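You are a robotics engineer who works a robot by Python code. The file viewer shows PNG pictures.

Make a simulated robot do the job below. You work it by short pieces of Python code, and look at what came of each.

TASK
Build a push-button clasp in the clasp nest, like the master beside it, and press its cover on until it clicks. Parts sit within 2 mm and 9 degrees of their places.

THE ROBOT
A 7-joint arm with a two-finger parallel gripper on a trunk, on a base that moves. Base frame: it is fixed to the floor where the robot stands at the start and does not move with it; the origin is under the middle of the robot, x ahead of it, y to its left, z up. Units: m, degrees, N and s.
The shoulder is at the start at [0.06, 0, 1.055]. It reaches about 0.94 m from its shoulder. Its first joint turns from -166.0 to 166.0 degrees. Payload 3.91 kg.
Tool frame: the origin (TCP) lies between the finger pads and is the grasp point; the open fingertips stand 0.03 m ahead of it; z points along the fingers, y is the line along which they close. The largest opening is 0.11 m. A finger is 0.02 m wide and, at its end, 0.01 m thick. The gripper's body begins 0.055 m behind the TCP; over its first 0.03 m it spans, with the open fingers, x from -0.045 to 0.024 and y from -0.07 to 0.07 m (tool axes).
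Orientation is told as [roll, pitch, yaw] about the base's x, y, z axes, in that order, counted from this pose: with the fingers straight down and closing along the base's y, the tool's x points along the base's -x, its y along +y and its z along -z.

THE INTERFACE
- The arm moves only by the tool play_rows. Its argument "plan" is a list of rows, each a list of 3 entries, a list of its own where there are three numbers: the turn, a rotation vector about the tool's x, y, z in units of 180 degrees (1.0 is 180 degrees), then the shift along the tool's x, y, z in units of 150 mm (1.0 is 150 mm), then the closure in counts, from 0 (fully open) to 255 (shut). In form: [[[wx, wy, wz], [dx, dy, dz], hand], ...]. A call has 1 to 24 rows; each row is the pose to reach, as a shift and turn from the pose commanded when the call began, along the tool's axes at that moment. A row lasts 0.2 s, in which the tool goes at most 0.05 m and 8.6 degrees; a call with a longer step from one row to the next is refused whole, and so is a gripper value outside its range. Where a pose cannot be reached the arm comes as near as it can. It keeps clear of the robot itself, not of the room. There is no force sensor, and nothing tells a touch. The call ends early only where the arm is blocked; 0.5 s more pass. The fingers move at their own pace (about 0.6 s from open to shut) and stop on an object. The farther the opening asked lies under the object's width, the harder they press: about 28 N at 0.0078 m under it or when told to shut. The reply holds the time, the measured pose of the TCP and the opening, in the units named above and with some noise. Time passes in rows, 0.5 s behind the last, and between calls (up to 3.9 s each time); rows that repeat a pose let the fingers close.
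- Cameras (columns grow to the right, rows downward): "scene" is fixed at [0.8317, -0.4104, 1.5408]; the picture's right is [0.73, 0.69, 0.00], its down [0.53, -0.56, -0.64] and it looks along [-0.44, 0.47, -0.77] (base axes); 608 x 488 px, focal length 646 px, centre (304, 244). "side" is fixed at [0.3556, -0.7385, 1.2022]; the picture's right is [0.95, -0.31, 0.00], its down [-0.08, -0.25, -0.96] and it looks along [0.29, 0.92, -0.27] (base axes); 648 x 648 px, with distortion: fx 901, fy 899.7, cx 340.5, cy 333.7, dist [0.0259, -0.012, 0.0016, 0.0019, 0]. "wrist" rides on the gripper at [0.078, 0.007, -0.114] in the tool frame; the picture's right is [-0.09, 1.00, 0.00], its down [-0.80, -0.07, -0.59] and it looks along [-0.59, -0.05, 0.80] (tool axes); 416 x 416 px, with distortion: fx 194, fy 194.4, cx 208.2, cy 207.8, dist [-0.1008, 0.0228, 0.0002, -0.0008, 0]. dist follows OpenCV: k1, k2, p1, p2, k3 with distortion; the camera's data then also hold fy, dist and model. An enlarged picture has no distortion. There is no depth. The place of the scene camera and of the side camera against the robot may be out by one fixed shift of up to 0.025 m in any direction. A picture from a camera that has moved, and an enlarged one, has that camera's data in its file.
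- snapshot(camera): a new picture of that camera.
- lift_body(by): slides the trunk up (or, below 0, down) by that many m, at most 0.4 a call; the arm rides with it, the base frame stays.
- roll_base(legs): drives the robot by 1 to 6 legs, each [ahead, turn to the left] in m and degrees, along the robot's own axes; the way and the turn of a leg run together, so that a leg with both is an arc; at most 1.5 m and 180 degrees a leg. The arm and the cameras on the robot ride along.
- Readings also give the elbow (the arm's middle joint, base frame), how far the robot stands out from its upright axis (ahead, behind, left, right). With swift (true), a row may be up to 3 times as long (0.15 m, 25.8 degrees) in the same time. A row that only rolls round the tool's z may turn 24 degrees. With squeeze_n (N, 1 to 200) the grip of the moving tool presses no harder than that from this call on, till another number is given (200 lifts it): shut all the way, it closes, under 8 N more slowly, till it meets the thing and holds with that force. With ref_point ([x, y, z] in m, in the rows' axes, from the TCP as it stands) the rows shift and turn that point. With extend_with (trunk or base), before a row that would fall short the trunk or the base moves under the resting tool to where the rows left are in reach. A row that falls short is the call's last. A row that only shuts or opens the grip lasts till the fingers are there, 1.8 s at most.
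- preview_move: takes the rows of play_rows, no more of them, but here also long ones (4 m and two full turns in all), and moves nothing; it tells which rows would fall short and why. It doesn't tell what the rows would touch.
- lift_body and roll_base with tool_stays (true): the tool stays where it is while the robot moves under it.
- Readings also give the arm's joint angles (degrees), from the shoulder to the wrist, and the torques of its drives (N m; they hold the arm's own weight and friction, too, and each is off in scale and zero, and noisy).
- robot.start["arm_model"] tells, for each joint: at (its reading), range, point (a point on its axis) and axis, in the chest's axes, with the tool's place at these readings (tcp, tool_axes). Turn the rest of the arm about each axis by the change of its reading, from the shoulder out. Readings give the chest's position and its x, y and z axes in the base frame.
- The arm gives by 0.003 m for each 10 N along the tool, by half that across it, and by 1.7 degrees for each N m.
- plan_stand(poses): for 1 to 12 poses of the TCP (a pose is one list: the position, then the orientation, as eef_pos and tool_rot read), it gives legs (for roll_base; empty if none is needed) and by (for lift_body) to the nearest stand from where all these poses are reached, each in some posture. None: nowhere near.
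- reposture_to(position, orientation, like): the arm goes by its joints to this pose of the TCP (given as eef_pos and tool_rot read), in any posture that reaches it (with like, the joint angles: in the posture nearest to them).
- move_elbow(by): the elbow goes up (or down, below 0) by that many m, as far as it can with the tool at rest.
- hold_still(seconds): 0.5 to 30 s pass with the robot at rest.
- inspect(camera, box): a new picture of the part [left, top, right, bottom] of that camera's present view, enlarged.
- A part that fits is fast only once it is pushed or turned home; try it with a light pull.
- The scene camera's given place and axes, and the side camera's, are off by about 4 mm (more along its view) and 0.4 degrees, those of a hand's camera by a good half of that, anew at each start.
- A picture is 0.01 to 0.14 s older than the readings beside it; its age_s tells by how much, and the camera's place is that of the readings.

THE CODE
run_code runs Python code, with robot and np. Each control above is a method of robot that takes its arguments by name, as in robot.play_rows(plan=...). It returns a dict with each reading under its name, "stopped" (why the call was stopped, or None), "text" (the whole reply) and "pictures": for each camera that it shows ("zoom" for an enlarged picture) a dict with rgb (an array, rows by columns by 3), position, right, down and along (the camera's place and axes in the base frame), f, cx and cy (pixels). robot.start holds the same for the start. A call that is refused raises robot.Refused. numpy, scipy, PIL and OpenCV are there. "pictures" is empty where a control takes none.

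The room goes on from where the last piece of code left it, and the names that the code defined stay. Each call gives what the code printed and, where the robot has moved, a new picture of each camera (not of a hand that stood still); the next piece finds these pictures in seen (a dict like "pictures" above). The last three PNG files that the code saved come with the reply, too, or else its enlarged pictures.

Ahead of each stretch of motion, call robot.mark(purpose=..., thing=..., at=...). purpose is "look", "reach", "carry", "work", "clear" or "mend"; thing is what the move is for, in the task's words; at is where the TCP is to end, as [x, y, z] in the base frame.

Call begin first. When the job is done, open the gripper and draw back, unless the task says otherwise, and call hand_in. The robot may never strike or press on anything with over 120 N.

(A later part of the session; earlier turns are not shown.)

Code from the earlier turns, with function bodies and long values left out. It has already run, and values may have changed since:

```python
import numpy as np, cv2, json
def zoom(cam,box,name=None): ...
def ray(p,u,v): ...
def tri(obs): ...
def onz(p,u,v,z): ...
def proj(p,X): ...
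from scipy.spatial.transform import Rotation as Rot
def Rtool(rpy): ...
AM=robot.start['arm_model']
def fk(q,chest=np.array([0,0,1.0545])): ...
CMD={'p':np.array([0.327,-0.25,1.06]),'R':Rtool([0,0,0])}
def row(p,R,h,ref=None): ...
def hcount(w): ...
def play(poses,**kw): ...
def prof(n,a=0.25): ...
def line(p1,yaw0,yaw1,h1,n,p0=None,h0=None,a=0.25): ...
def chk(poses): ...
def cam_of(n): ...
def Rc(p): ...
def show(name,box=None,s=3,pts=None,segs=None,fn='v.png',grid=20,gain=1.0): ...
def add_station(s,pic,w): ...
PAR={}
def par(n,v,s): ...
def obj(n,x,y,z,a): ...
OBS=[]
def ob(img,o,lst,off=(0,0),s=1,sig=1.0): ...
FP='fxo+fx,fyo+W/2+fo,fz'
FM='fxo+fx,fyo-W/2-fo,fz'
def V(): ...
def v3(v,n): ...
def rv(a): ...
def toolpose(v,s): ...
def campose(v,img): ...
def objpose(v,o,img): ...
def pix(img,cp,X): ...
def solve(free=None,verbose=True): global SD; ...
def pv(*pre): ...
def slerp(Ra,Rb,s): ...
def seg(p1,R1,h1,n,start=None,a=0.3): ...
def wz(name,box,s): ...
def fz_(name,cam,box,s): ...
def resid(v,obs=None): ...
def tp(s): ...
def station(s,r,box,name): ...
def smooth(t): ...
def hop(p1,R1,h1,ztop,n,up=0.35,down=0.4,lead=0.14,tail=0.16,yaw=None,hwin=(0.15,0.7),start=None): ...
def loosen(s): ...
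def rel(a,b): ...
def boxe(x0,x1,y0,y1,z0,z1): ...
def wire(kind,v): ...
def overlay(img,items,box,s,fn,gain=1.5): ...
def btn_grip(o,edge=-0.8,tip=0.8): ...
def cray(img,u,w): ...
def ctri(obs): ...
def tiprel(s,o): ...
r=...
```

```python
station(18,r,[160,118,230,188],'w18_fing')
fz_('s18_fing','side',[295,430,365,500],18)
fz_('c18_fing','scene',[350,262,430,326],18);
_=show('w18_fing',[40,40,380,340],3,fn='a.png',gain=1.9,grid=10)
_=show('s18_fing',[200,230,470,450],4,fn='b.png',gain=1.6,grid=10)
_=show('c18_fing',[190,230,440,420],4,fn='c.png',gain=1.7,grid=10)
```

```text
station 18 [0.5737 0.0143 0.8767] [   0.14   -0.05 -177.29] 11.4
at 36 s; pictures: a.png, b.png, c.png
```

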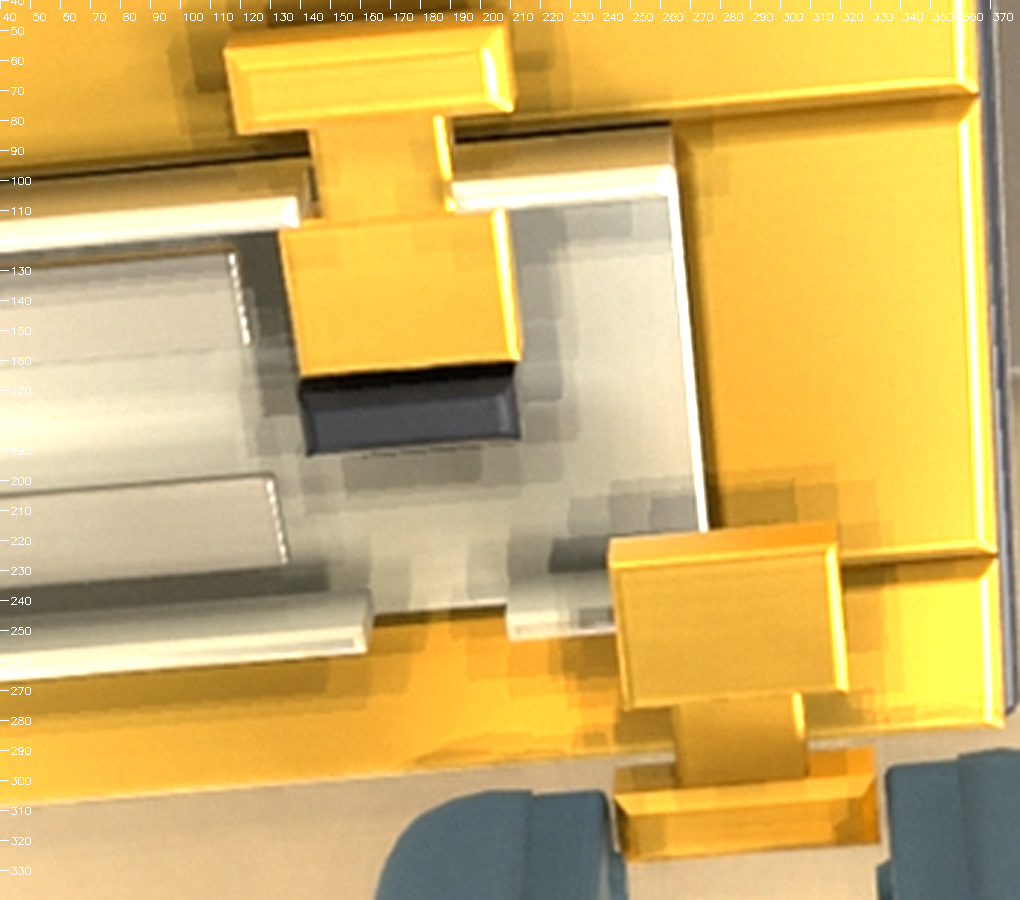

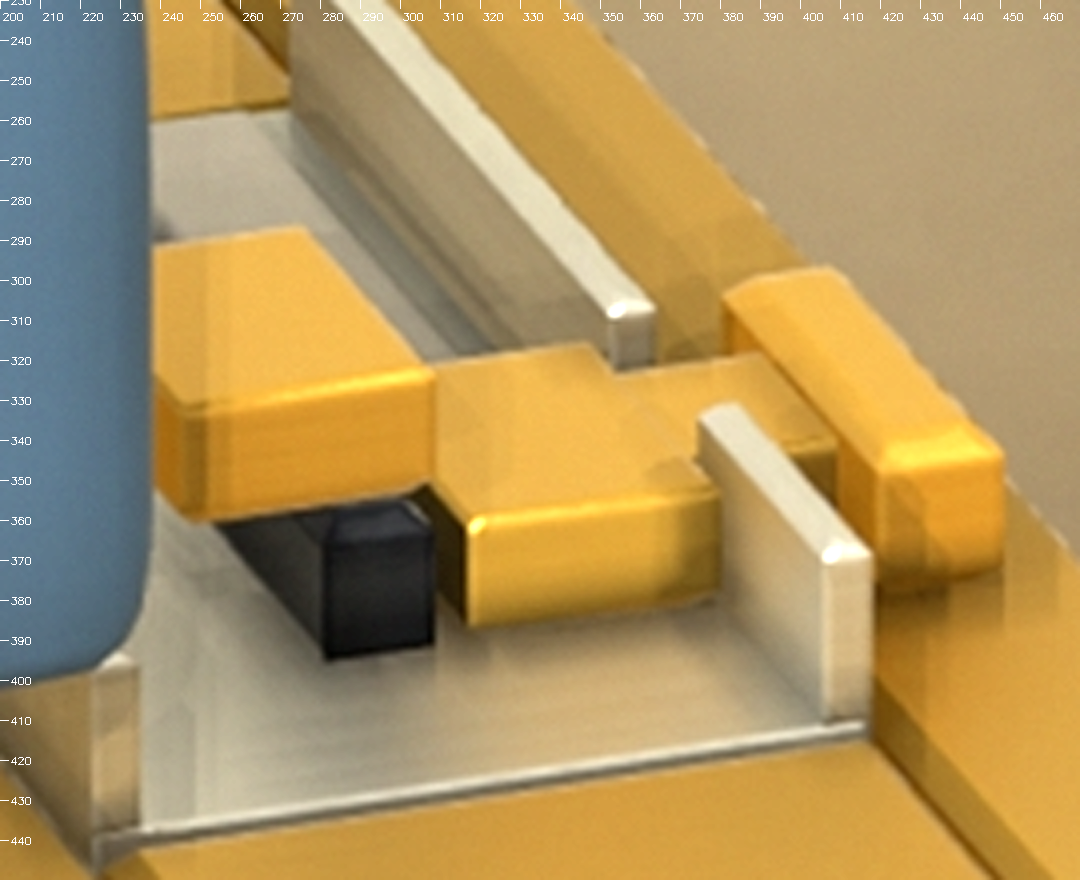

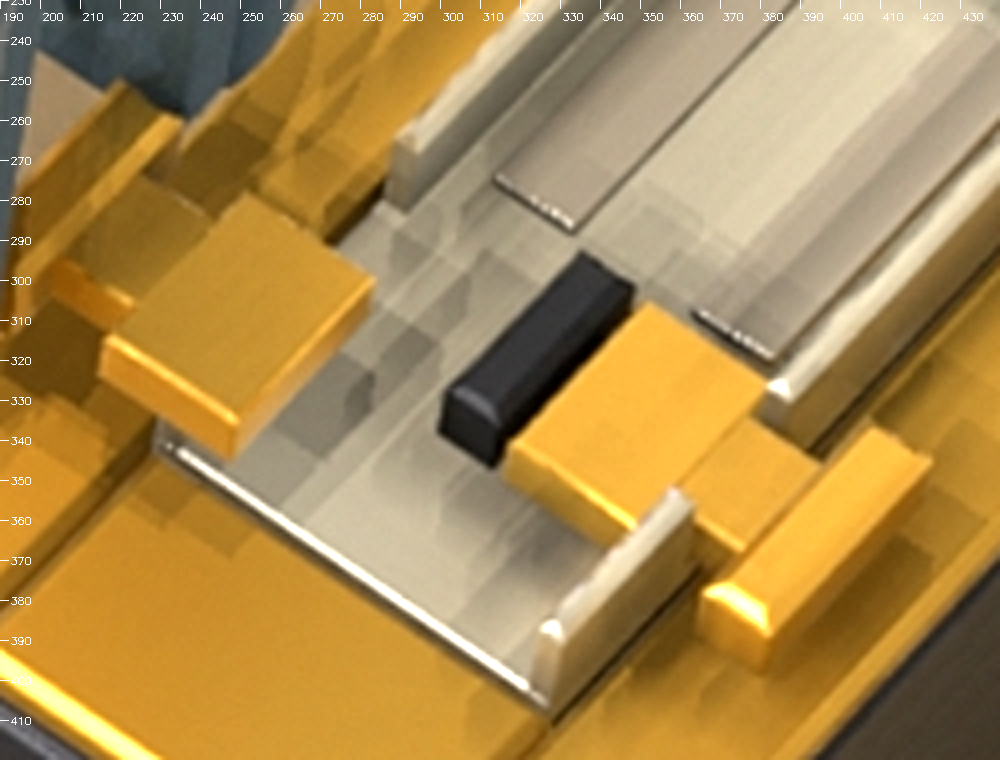

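```python
obj('bh18',584.5,15.5,846,182.6);par('bh18_rx',0,1);par('bh18_ry',0,1.5)
ob('w18_fing','bh18',[('-tl,-blw,0',609,540),('-tl,blw,0',836,519),('-nk,-blw,kh',622,711),('-nk,blw,kh',849,690),('-nk,kw,kh',805,694),('0,-hw,0',614,769),('0,hw,0',874,746),('ht,-hw,hs',626,864),('ht,hw,hs',880,841)],(40,40),3)
ob('w18_fing','tool',[(FM,605,791),(FP,885,768)],(40,40),3)
ob('w18_fing','bod12',[('-rw,r1,rh',306,456),('-rw,r0,rh',522,438),('-bw,n1,bh',367,655),('-bw,n0,bh',508,643),('bw-wt,n1,bh',299,226),('bw-wt,n0,bh',455,212)],(40,40),3)
ob('w18_fing','bR',[('-tl,blw,kh',300,378),('-tl,-blw,kh',522,361),('0,hw,hs',238,136),('0,-hw,hs',517,110),('ht,hw,0',224,47),('ht,-hw,0',508,23)],(40,40),3)
ob('w18_fing','nest',[('-pw,-nl,sh',995,555),('pw,-nl,sh',976,96),('-nw,-nl,sh',1003,727)],(40,40),3,sig=1.5)
ob('s18_fing','bh18',[('-tl,blw,kh',435,367),('-tl,blw,0',435,482),('-nk,blw,0',188,523),('-tl,-blw,kh',304,226)],(200,230),4)
ob('c18_fing','bh18',[('-nk,-blw,kh',249,191),('-tl,-blw,kh',377,281),('-tl,blw,0',230,462),('-nk,blw,0',99,372),('0,-hw,hs',183,121),('ht,-hw,hs',121,77)],(190,230),4)
ob('c18_fing','bod12',[('-rw,r0,ft',438,430),('-rw,r1,rh',582,250),('rw,r1,rh',637,287),('-bw+wt,n1,ft',406,212)],(190,230),4)
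ob('c18_fing','bR',[('-tl,blw,kh',650,301),('0,hw,hs',876,424),('ht,hw,hs',933,459),('ht,-hw,0',762,672),('0,-hw,0',697,632),('-tl,-blw,0',501,473)],(190,230),4)
solve()
tp(18);rel('bh18','bod12');rel('bR','bod12');rel('bod12','nest');tiprel(18,'bh18');pv('wrist','f','bod12','cov')
```

```text
rms 0.5493833489526069
  big w6_body nest sw,pl,sh [-2.5 -0.9]
  big w18_fing bR ht,hw,0 [ 3.1 -4.1]
  big w18_fing bR ht,-hw,0 [-0.1 -4. ]
tool 18 [574.29  14.94 876.24] [   0.26   -0.01 -177.31] tip mid [574.7   14.95 846.25]
bh18 in bod12 [-14.28 -22.28  12.87] [   0.16   -0.04 -179.24]
bR in bod12 [13.09 -8.38  2.23] [-0.11 -0.25  0.04]
bod12 in nest [-0.15 -0.15  0.37] [-0.04  0.26 -0.22]
finger edge in bh18 [ 0.15 -0.03  1.15] [ 0.05  0.28 -0.2 ]
wrist_t0=-2.68±0.33 wrist_r0=0.12±0.08 wrist_t1=-0.72±0.29 wrist_r1=0.04±0.10 wrist_t2=0.19±0.54 wrist_r2=0.11±0.08
ft=1.64±0.06 fx=9.58±0.09 fo=0.85±0.05 fz=29.98±0.48 fyo=-0.13±0.17 fxo=0.41±0.21
bod12_x=598.22±0.21 bod12_y=38.17±0.22 bod12_z=832.15±0.56 bod12_a=2.13±0.20 bod12_rx=-0.04±0.30 bod12_ry=0.26±0.30
cov_x=697.30±0.26 cov_y=77.87±0.31 cov_z=814.37±0.58 cov_a=2.44±0.17
at 36 s; pictures: none, as the robot has not moved
```

```python
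OBS[:]=[o for o in OBS if not (o[0]=='w18_fing' and o[6] in('ht,hw,0','ht,-hw,0'))]
pb,Rb=objpose(V(),'bod12','sc_nest');Rb=rv([0,0,2.15])
dl=Rb@np.array([1.55,14.35,0])/1000
p0=CMD['p'].copy();Ra=CMD['R'];R1=Rtool([-0.15,0,-177.33-0.65])
ps=[(p0+dl*s+[0,0,z/1000],slerp(Ra,R1,s),255) for s,z in zip((0.2,0.6,0.92,1,1,1),(0,-0.2,-0.9,-2.6,-4.3,-5.1))]
robot.mark(purpose='carry',thing='second push button',at=[0.5754,0.0295,0.865])
r=play(ps);print(r['elbow'])
station(19,r,[172,125,242,195],'w19_fing')
fz_('s19_fing','side',[295,430,365,500],19)
fz_('c19_fing','scene',[350,262,430,326],19);
_=show('w19_fing',[85,60,305,305],4,fn='a.png',gain=1.7,grid=10)
_=show('s19_fing',[160,230,400,450],4,fn='b.png',gain=1.6,grid=10)
_=show('c19_fing',[220,220,400,380],5,fn='c.png',gain=1.7,grid=10)
```

```text
stopped: None | cmd [0.5749 0.028  0.8732] [  -0.15    0.   -177.98] | meas [0.5769, 0.0297, 0.8707] [0.2, 0.0, -177.8] w 0.0114 t 37.8
  q [-34.1, 47.5, -42.9, 102.3, 42.4, 47.7, 148.2] tau [-0.23, -19.49, -4.9, -5.21, -0.01, -0.08, 0.03] chest [-0.0, 0.0001, 1.0552]
[0.3214, 0.146, 1.2909]
station 19 [0.5754 0.0274 0.8716] [   0.07    0.02 -177.79] 11.4
at 38 s; pictures: scene, wrist, side, a.png, b.png, c.png
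```

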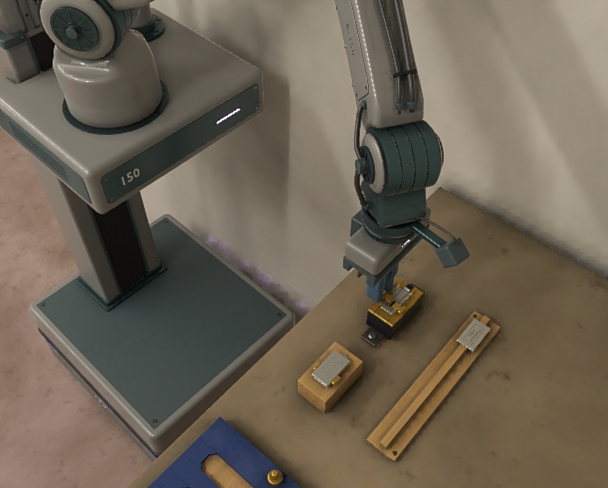

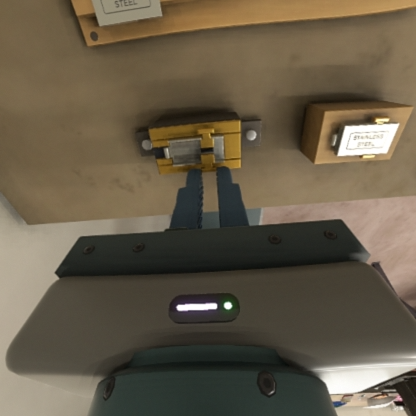

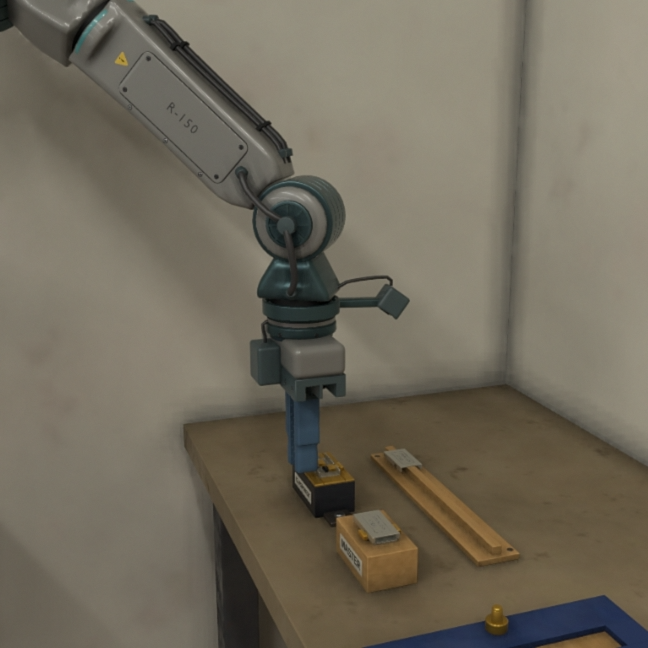

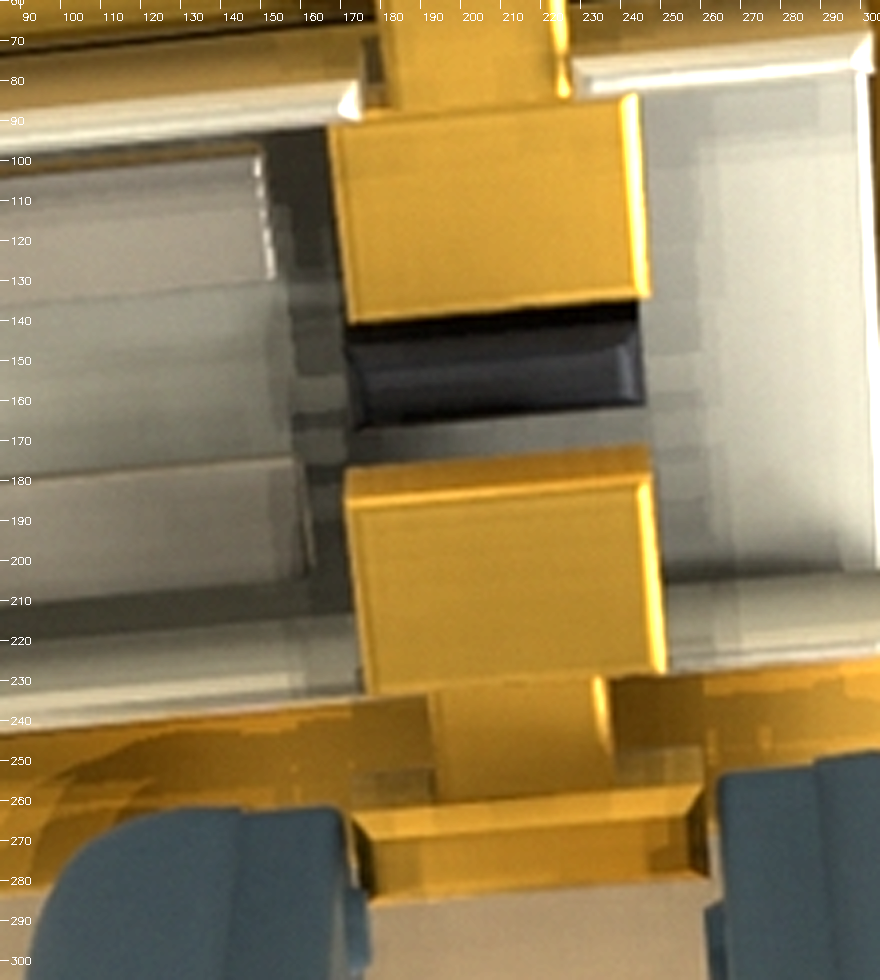

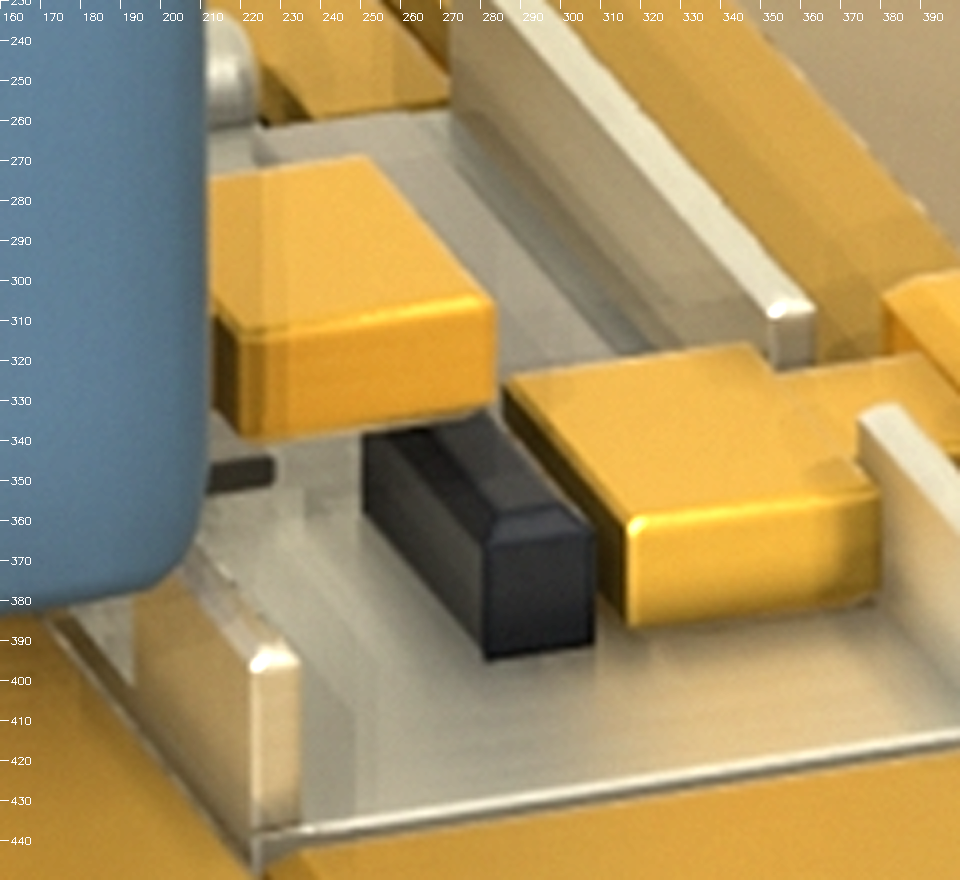

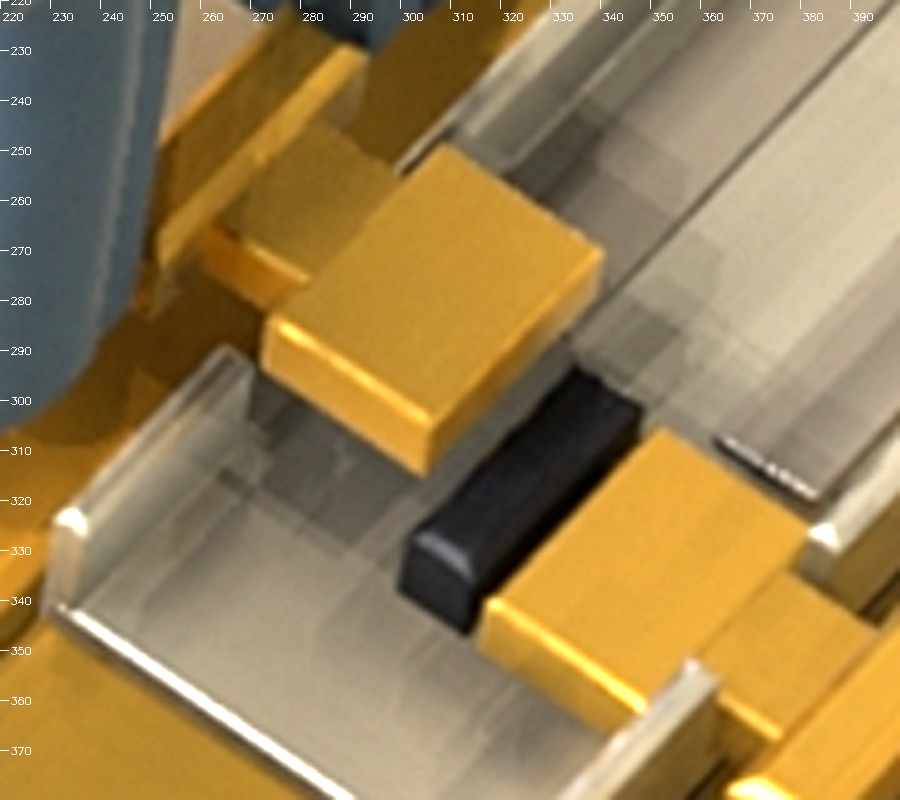

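```python
obj('bh19',585.8,29.7,840,182.2);par('bh19_rx',0,1);par('bh19_ry',0,1.5)
WB2=[('-tl,-blw,0',346,468),('-tl,blw,0',650,442),('-nk,-blw,kh',366,698),('-nk,blw,kh',668,672),('-nk,kw,kh',609,677),('0,-hw,0',352,775),('0,hw,0',702,746),('ht,-hw,hs',365,906),('ht,hw,hs',712,876)]
ob('w19_fing','bh19',WB2,(85,60),4)
ob('w19_fing','tool',[(FM,339,807),(FP,717,775)],(85,60),4)
ob('w19_fing','bod12',[('-rw,r1,rh',355,432),('-rw,r0,rh',648,405),('bw-wt,n1,bh',363,121),('bw-wt,n0,bh',574,101),('bw-wt,-bl,bh',875,71)],(85,60),4)
ob('w19_fing','bR',[('-tl,blw,kh',348,324),('-tl,-blw,kh',652,297)],(85,60),4)
ob('s19_fing','bh19',[('-tl,blw,kh',497,296),('-tl,blw,0',497,405),('-nk,blw,0',243,443),('-tl,-blw,kh',364,154)],(160,230),4)
ob('s19_fing','bod12',[('-bw,-bl,ft',252,833),('-bw+wt,-bl,bh',301,653),('-bw,-bl,bh',250,658)],(160,230),4)
ob('c19_fing','bh19',[('-nk,-blw,kh',446,141),('-tl,-blw,kh',607,250),('-tl,blw,0',424,480),('-nk,blw,0',260,366),('0,-hw,hs',365,53)],(220,220),5)
ob('c19_fing','bod12',[('-rw,r0,ft',397,588),('-bw,n0,bh',226,344)],(220,220),5)
solve()
tp(19);rel('bh19','bod12');rel('bR','bod12');rel('bod12','nest');tiprel(19,'bh19')
```

```text
rms 0.5037404611008538
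  big w6_body nest sw,pl,sh [-2.5 -0.9]
tool 19 [575.91  29.16 871.65] [   0.13    0.01 -177.8 ] tip mid [576.24  29.31 841.67]
bh19 in bod12 [-12.07  -8.03   8.68] [   0.3     0.3  -179.68]
bR in bod12 [13.12 -8.4   2.21] [-0.26 -0.33 -0.12]
bod12 in nest [-0.17 -0.18  0.39] [-0.04  0.28 -0.19]
finger edge in bh19 [ 0.35 -0.08  0.78] [-0.21 -0.01 -0.27]
at 38 s; pictures: none, as the robot has not moved
```

```python
p0=CMD['p'].copy();dl=Rb@np.array([-0.65,0.0,0])/1000
ps=[(p0+dl+[0,0,z/1000],CMD['R'],255) for z in (-0.2,-1.0,-2.4,-4.2,-5.6,-6.3)]
r=play(ps);print(r['elbow'])
station(20,r,[172,125,242,195],'w20_fing')
fz_('s20_fing','side',[295,430,365,500],20)
fz_('c20_fing','scene',[350,262,430,326],20);
_=show('w20_fing',[85,60,305,305],4,fn='a.png',gain=1.7,grid=10)
_=show('s20_fing',[160,230,400,450],4,fn='b.png',gain=1.6,grid=10)
_=show('c20_fing',[220,220,400,380],5,fn='c.png',gain=1.7,grid=10)
```

```text
stopped: None | cmd [0.5743 0.028  0.8669] [  -0.15    0.   -177.98] | meas [0.574, 0.0298, 0.8642] [0.2, 0.0, -177.8] w 0.0114 t 39.2
  q [-33.9, 48.0, -42.3, 102.6, 42.9, 46.9, 147.8] tau [-0.08, -19.87, -4.93, -5.07, -0.02, 0.07, 0.02] chest [-0.0, 0.0, 1.0553]
[0.3244, 0.1449, 1.2889]
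station 20 [0.5741 0.0281 0.866 ] [   0.21   -0.02 -177.83] 11.4
at 39 s; pictures: scene, wrist, side, a.png, b.png, c.png
```

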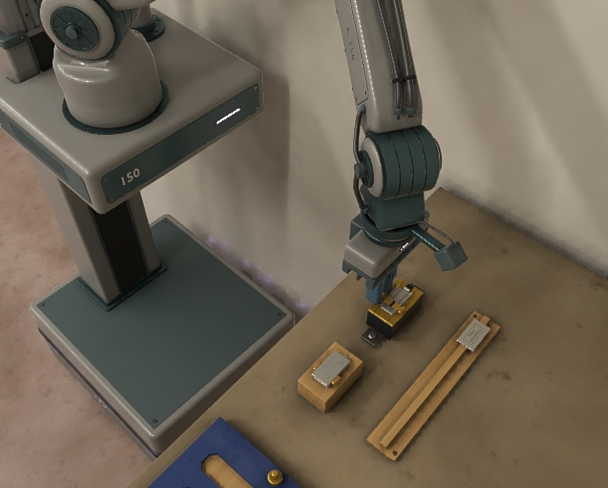

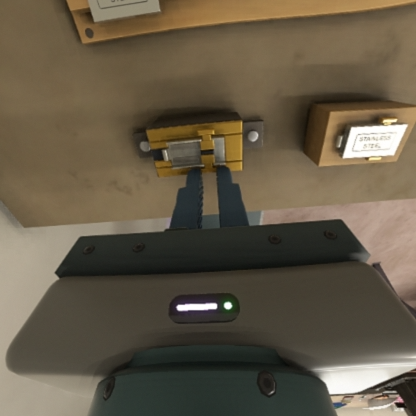

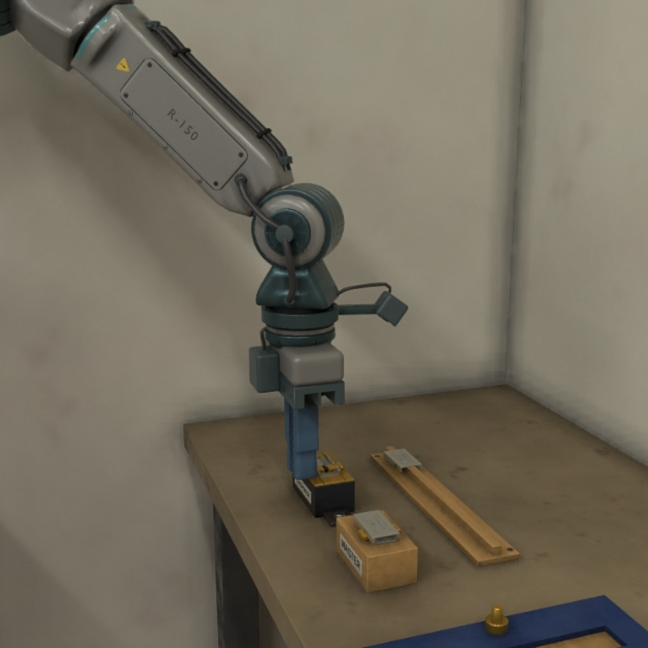

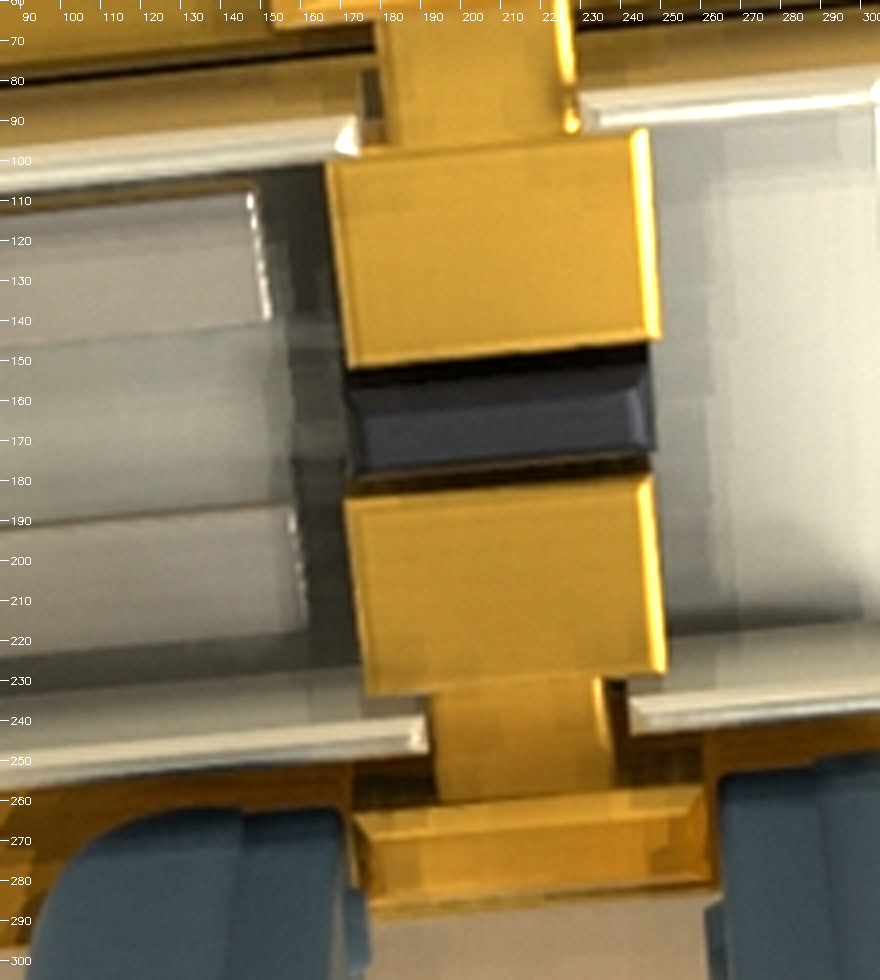

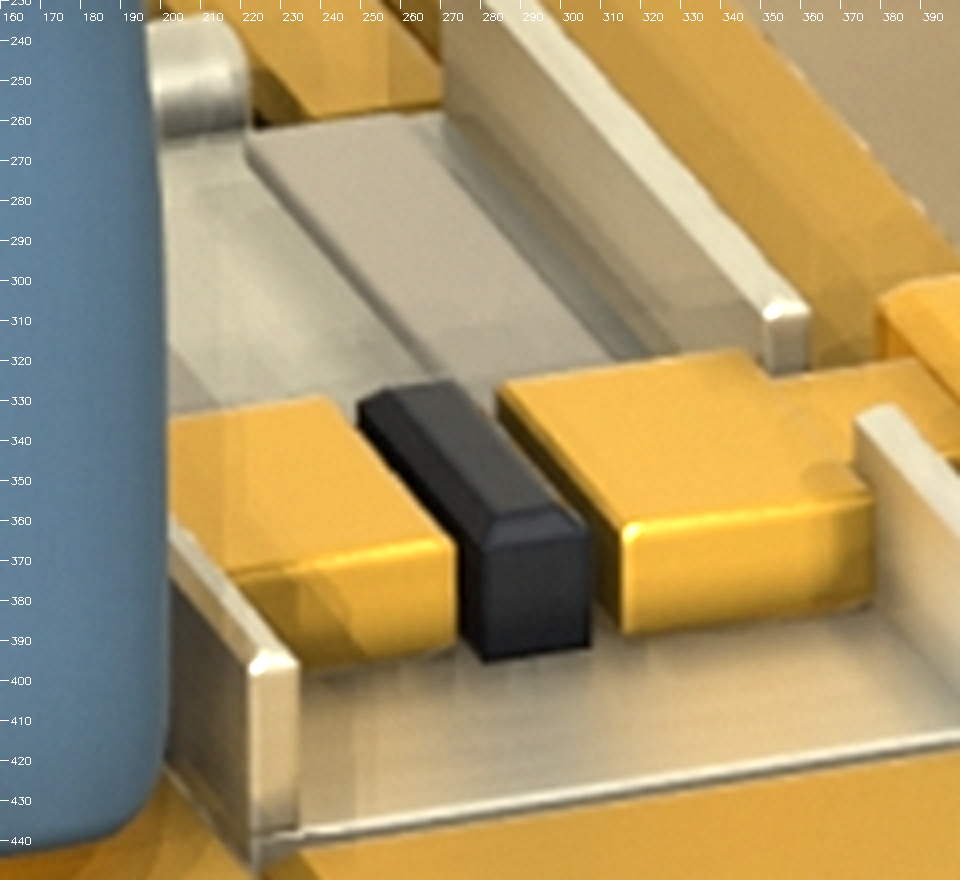

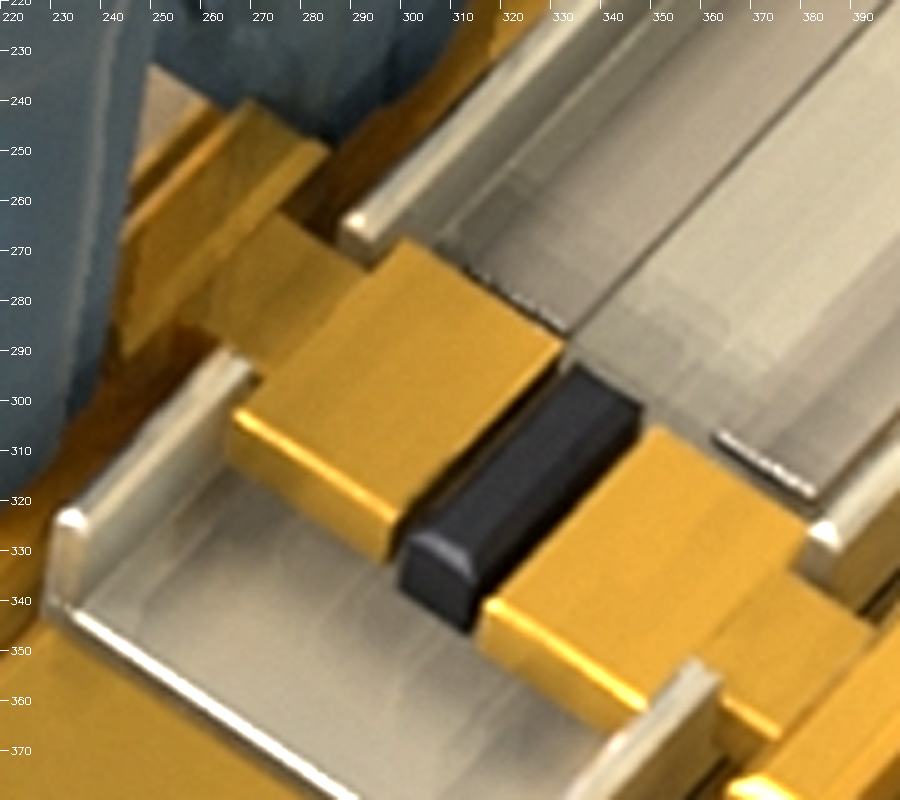

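```python
p1=CMD['p'].copy();h=hcount(0.019)
robot.mark(purpose='clear',thing='second push button',at=[float(x) for x in p1+[-0.001,0,0.014]])
r=play([(p1,CMD['R'],h),(p1+[-0.0003,0,0.003],CMD['R'],h),(p1+[-0.001,0,0.014],CMD['R'],h)])
print(r['elbow'])
station(21,r,[165,110,245,190],'w21_fing')
fz_('s21_fing','side',[290,435,360,505],21)
fz_('c21_fing','scene',[355,268,435,332],21);
def frames(q):
    T=np.eye(4);out=[]
    for i in range(7):
        a=np.array(AM['axis'][i]);a=a/np.linalg.norm(a);p=np.array(AM['point'][i])
        out.append((T[:3,:3]@a,T[:3,:3]@p+T[:3,3]+[0,0,1.0545]))
        R=Rot.from_rotvec(a*np.radians(q[i]-AM['at'][i])).as_matrix()
        Ti=np.eye(4);Ti[:3,:3]=R;Ti[:3,3]=p-R@p;T=T@Ti
    return out
def follow(q,poses,w=np.ones(7)):
    q=np.array(q,float);el=[]
    for p,R,_ in poses:
        for it in range(6):
            x,Rx=fk(q);F=frames(q)
            J=np.array([np.r_[np.cross(a,x-o),a] for a,o in F]).T
            e=np.r_[p-x,Rot.from_matrix(R@Rx.T).as_rotvec()]*(0.4 if it<4 else 1)
            q+=np.degrees(w*(np.linalg.pinv(J*w)@e))
        el.append(frames(q)[3][1])
    return q,np.array(el)
CMDs=dict(CMD)
def simp(q,p0,y0,p1,y1):
    return follow(q,[(np.array(p0)+(np.array(p1)-p0)*s,Rtool([0,0,y0+(y1-y0)*s]),0) for s in np.linspace(0,1,25)])
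print(simp([-7.3,68.1,-33.7,56.8,34.9,64.1,-26.1],[.7305,-.0874,.8374],2.3,[.5754,.0295,.8732],-177.6)[0],'was [-46.7,61.8,-66.2,102.5,64.5,63.2,133.9]')
print(simp([-14.8,41.8,-14.8,97.5,14.5,42.5,-99.5],[.5973,.0392,.8764],92.5,[.7149,-.0585,.8451],2.1)[0],'was [-11.3,64.1,-33.5,64.4,34.6,60.9,-25.7]')
print(simp([-8.3,4.7,-53.7,121.9,4.6,55.4,-47.9],[.327,-.25,1.06],0,[.698,-.004,.89],92.5)[0],'was [-8.2,53.6,-15.6,70.8,15.1,57.5,-101.8]')
q,el=simp(r['joint angles'],CMD['p'],-178,[.697,.085,.842],-87.6);print(q,el[::4])
_=show('w21_fing',[60,60,400,330],3,fn='a.png',gain=1.6,grid=10)
_=show('s21_fing',[130,130,520,430],2.5,fn='b.png',gain=1.6,grid=10)
_=show('c21_fing',[150,100,440,390],3,fn='c.png',gain=1.6,grid=10)
```

```text
stopped: None | cmd [0.5733 0.028  0.8809] [  -0.15    0.   -177.98] | meas [0.5727, 0.0307, 0.8783] [0.2, 0.0, -177.8] w 0.0196 t 40.4
  q [-34.7, 46.7, -43.4, 102.8, 41.9, 48.0, 148.5] tau [0.35, -18.95, -4.96, -5.22, -0.11, 0.07, 0.06] chest [-0.0, 0.0, 1.0552]
[0.3215, 0.1483, 1.2973]
station 21 [0.5732 0.0299 0.878 ] [   0.17   -0.03 -177.78] 19.599999999999998
[-46.6446  61.6857 -66.0698 102.4121  64.3386  63.216  134.1542] was [-46.7,61.8,-66.2,102.5,64.5,63.2,133.9]
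[-11.5397  63.9777 -33.881   64.636   34.9753  60.9166 -25.7696] was [-11.3,64.1,-33.5,64.4,34.6,60.9,-25.7]
[  -8.4605   53.5793  -15.9591   70.7048   15.1686   57.728  -101.9237] was [-8.2,53.6,-15.6,70.8,15.1,57.5,-101.8]
[-19.5085  59.3668 -22.0596  69.6592  23.1709  55.2135  81.7072] [[0.3169 0.1446 1.2972]
 [0.3287 0.1378 1.2882]
 [0.3407 0.1309 1.2779]
 [0.3529 0.1237 1.266 ]
 [0.3651 0.1164 1.2523]
 [0.3774 0.1091 1.2366]
 [0.3897 0.1017 1.2181]]
at 40 s; pictures: scene, wrist, side, a.png, b.png, c.png
```

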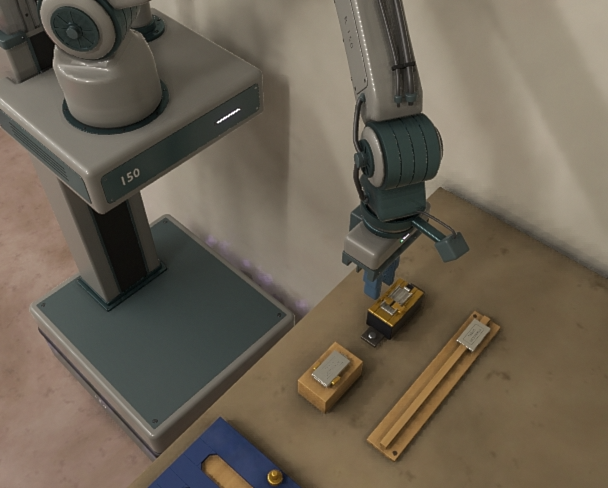

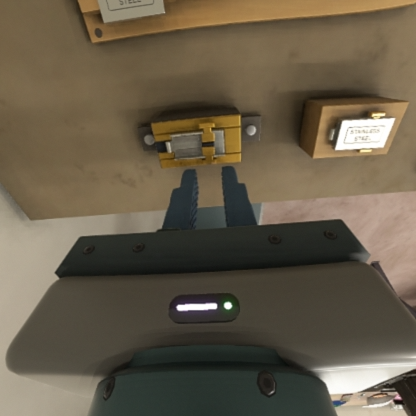

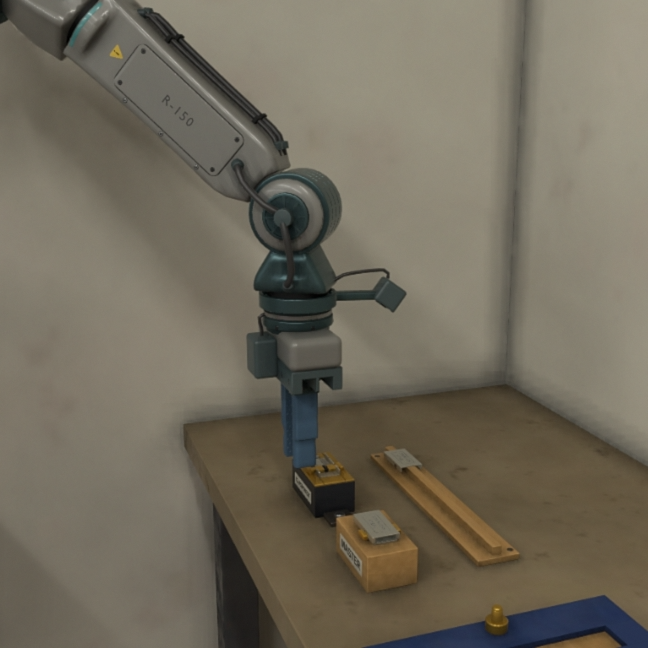

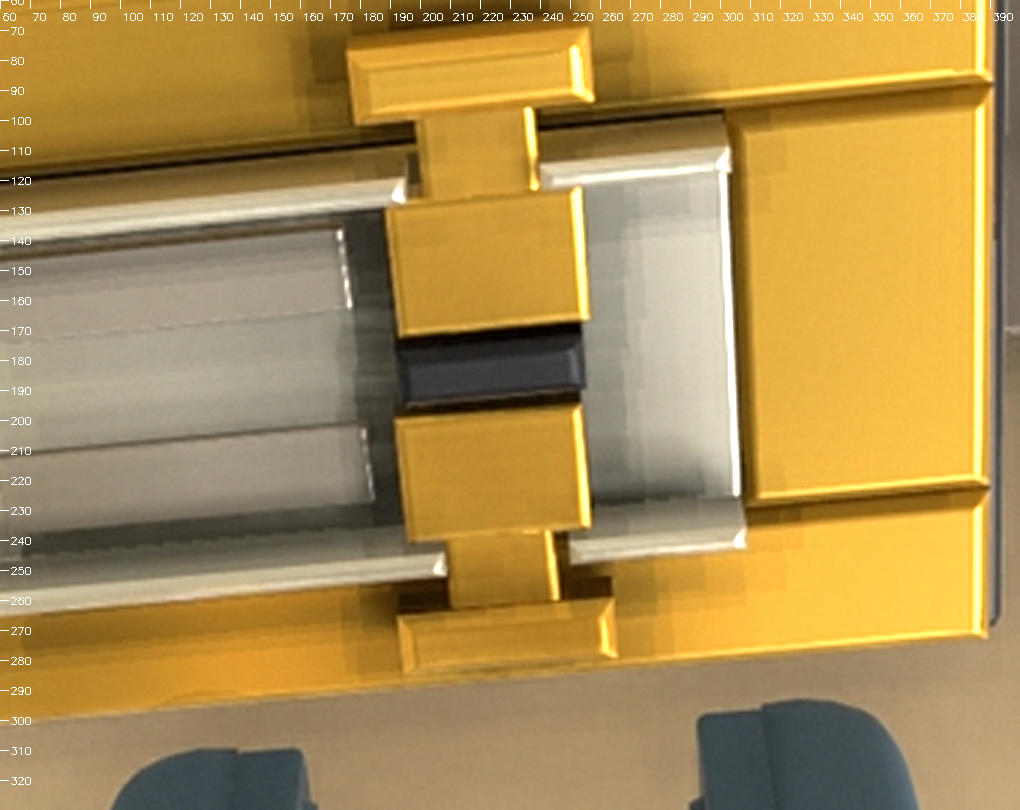

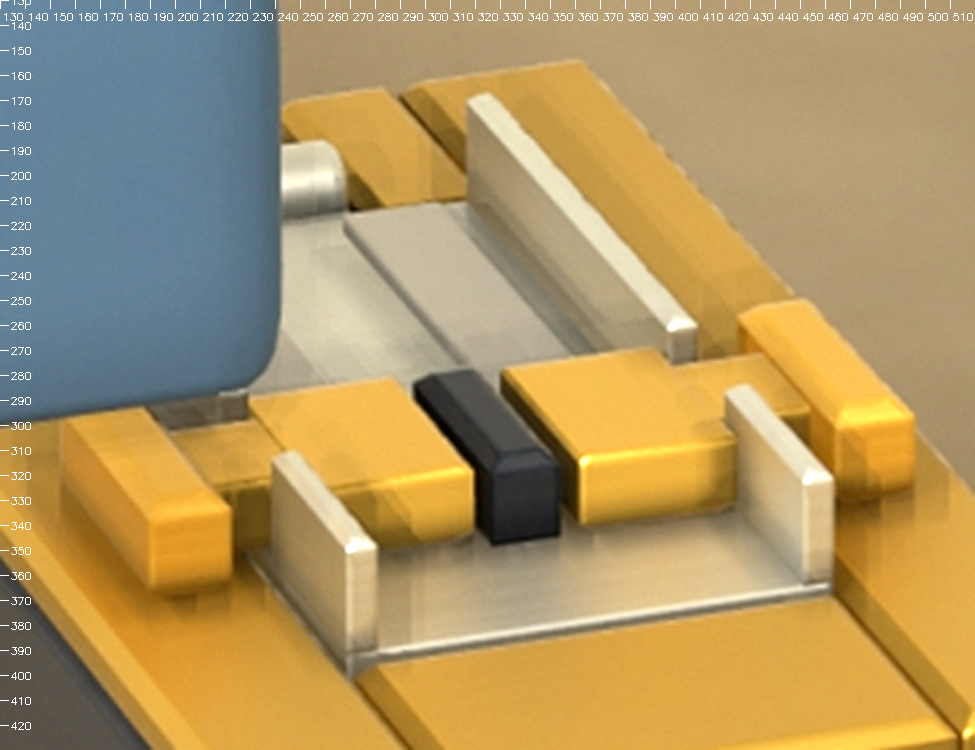

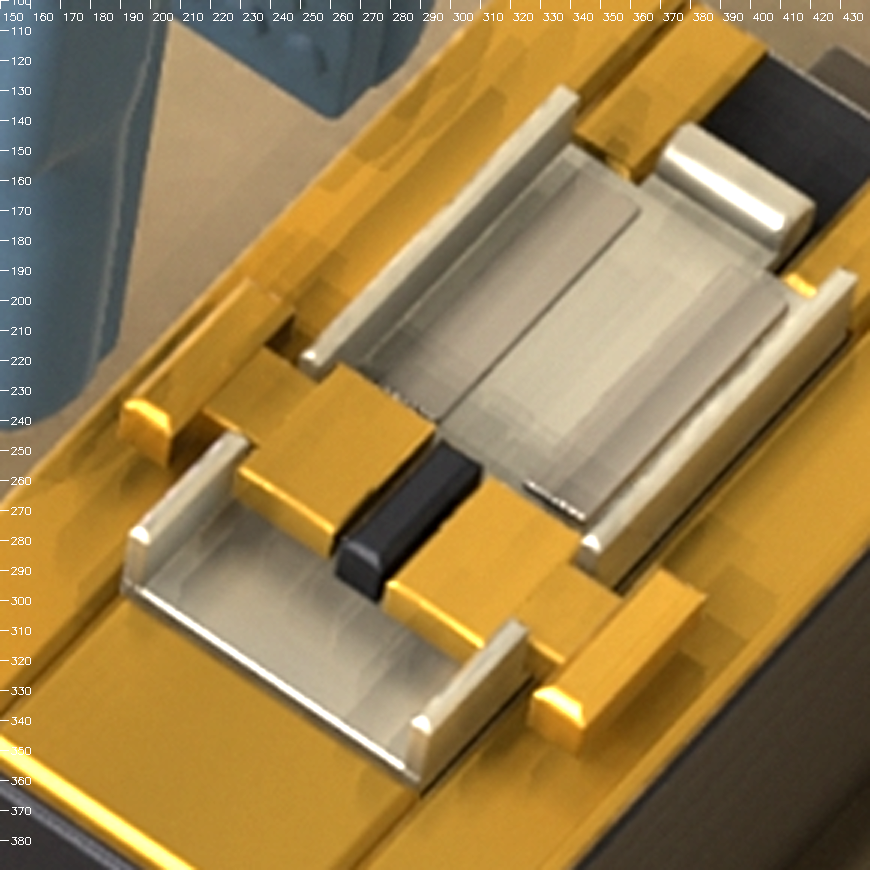

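```python
obj('bod21',598.1,38.1,832.15,2.3);par('bod21_rx',0,0.5);par('bod21_ry',0,0.5)
obj('bL',585.5,29.7,834.3,182.2);par('bL_rx',0,1);par('bL_ry',0,1.5)
for n,x in dict(cs=5.7,ct=1.1,c0=-11.7,c1=-4.3).items(): par(n,x,3)
ob('w21_fing','bod21',[('-rw,r1,rh',402,406),('-rw,r0,rh',586,389),('-bw,n1,bh',447,577),('-bw,n0,bh',571,566),('-bw,-bl,bh',747,549),('bw-wt,n1,bh',407,202),('bw-wt,n0,bh',541,190),('bw-wt,-bl,bh',732,170)],(60,60),3)
ob('w21_fing','bL',[('-nk,-blw,kh',407,544),('-nk,blw,kh',593,527),('ht,-hw,hs',402,675),('ht,hw,hs',618,656),('0,-hw,hs',397,616),('0,hw,hs',614,595)],(60,60),3)
ob('w21_fing','nest',[('-pw,-nl,sh',989,487),('pw,-nl,sh',992,82),('-nw,-nl,sh',988,638)],(60,60),3,sig=1.5)
ob('w21_fing','tool',[(FM,301,747),(FP,697,716)],(60,60),3)
ob('s21_fing','bod21',[('bw,-bl,bh',835,474),('bw-wt,bl,bh',467,97),('-bw,-bl,bh',345,543),('-bw+wt,-bl,bh',376,540),('bw,n1,bh',697,321),('-bw,n0,bh',272,456),('bw-wt,n0,bh',725,389),('-rw,r0,ft',491,547),('rw,r0,ft',560,537),('rw,r0,rh',561,464),('-rw,r1,rh',414,383),('-bw,-bl,ft',346,655),('bw,-bl,ft',833,581)],(130,130),2.5)
ob('s21_fing','bL',[('-tl,blw,kh',474,467),('-tl,-blw,kh',394,377),('ht,hw,hs',151,517),('0,hw,hs',231,505),('ht,hw,0',151,595),('0,hw,0',231,583)],(130,130),2.5)
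ob('c21_fing','bod21',[('-bw,bl,bh',563,83),('bw,bl,bh',859,277),('bw-wt,bl,bh',839,264),('-bw,n0,bh',232,429),('-rw,r0,ft',335,575),('rw,r0,ft',378,603),('-rw,r1,rh',443,438),('rw,r1,rh',485,466)],(150,100),3)
ob('c21_fing','bL',[('-nk,-blw,kh',343,362),('-tl,-blw,kh',437,426),('-tl,blw,0',331,558),('-nk,blw,0',235,495),('0,-hw,hs',294,308),('ht,-hw,hs',248,276),('0,hw,0',166,468),('ht,hw,0',119,433)],(150,100),3)
ob('side_cover','cov',[('-cw,-cl,-cs',518,697),('-cw+ct,-cl,-cs',548,692),('cw,-cl,-cs',1112,603),('cw-ct,-cl,-cs',1085,607),('-cw,c0,-cs',405,580),('-cw,c1,-cs',324,510),('-cw+ct,c1,-cs',353,505),('-cw,cl,-cs',53,247)],(110,160),3)
ob('w7_cov','cov',[('-cw,-cl,-cs',167,161),('-cw,c0,-cs',330,146),('-cw,c1,-cs',442,136),('-cw,cl,-cs',860,98)],(0,60),2.5)
obj('masb',603.9,-96.3,832.1,2.4)
ob('side_master','masb',[('-bw,-bl,ft',429,553),('bw,-bl,ft',1008,449),('-bw+wt,-bl,ft',465,547),('bw-wt,-bl,ft',976,455)],(170,250),3)
ob('side_master','mas',[('-cw,-cl,-cs',399,558),('cw,-cl,-cs',1063,437),('cw-ct,-cl,-cs',1031,443)],(170,250),3)
PAR['masb_z'][1:]=[832.15,0.1]
solve()
rel('bod21','nest');rel('bL','bod21');rel('mas','masb');pv('cov','bod21','mas','c')
```

```text
rms 0.49892194173687854
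  big w6_body nest sw,pl,sh [-2.5 -0.9]
bod21 in nest [-0.24 -0.07  0.41] [-0.02  0.12 -0.03]
bL in bod21 [-12.99  -7.59   2.1 ] [  0.53   0.08 179.99]
mas in masb [-0.12 -0.42  7.64] [ 0.    0.   -0.19]
cov_x=697.39±0.24 cov_y=77.83±0.29 cov_z=814.47±0.56 cov_a=2.42±0.13
bod21_x=598.20±0.17 bod21_y=38.23±0.19 bod21_z=832.29±0.54 bod21_a=2.32±0.13 bod21_rx=-0.02±0.16 bod21_ry=0.12±0.20
mas_x=603.89±0.21 mas_y=-96.77±0.24 mas_z=839.78±0.54 mas_a=2.29±0.16 masb_x=603.99±0.48 masb_y=-96.34±0.98 masb_z=832.15±0.10 masb_a=2.47±0.51
ch=0.69±0.06 cw=11.95±0.04 cl=22.00±0.07 cov_x=697.39±0.24 cov_y=77.83±0.29 cov_z=814.47±0.56 cov_a=2.42±0.13 cs=5.09±0.07 ct=1.11±0.07 c0=-11.38±0.15 c1=-4.19±0.13
at 40 s; pictures: none, as the robot has not moved
```

```python
CMD['p']=CMD['p']+np.array([0.4,1.35,-1.2])/1000;CMD['R']=Rtool([0.13,0,-177.88])
OFF=np.array([0.5,0,-0.6])
pc,Rcv=objpose(V(),'cov','sc_nest');g=pc+Rcv@np.array([0,10,30-3.4]);print(g)
ps=hop((g-OFF)/1000,Rtool([0,0,-87.45]),hcount(0.032),0.89,18,up=0.25,down=0.4,lead=0.0,tail=0.14,hwin=(0.2,0.6))
q,el=follow(r['joint angles'],ps);print(chk(ps),q,el[:,1].max())
assert chk(ps)[1][1]<8.6 and el[:,1].max()<0.17
robot.mark(purpose='reach',thing='cover',at=[float(x) for x in g/1000])
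r=play(ps);print(r['elbow'])
station(22,r,[172,145,242,215],'w22_fing')
fz_('s22_fing','side',[365,425,435,495],22)
fz_('c22_fing','scene',[435,295,515,359],22);
```

```text
[696.9699  87.8244 841.0708]
(18, [np.float64(0.01255359502676481), np.float64(8.345337134439138)]) [-19.912   59.4253 -22.3298  69.7049  23.4697  55.219   81.6377] 0.14523176090818699
stopped: None | cmd [0.6965 0.0878 0.8417] [  0.     0.   -87.45] | meas [0.6978, 0.0888, 0.842] [0.0, 0.1, -87.6] w 0.0313 t 44.4
  q [-19.6, 59.5, -21.7, 69.4, 23.0, 55.2, 82.1] tau [-0.2, -25.3, -2.77, -6.24, 0.04, -0.09, -0.02] chest [0.0001, 0.0001, 1.0552]
[0.3898, 0.1011, 1.2179]
station 22 [0.6976 0.0855 0.8417] [ -0.01   0.13 -87.66] 31.3
at 44 s; pictures: scene, wrist, side, 143_zoom.png, 144_zoom.png, 145_zoom.png
```

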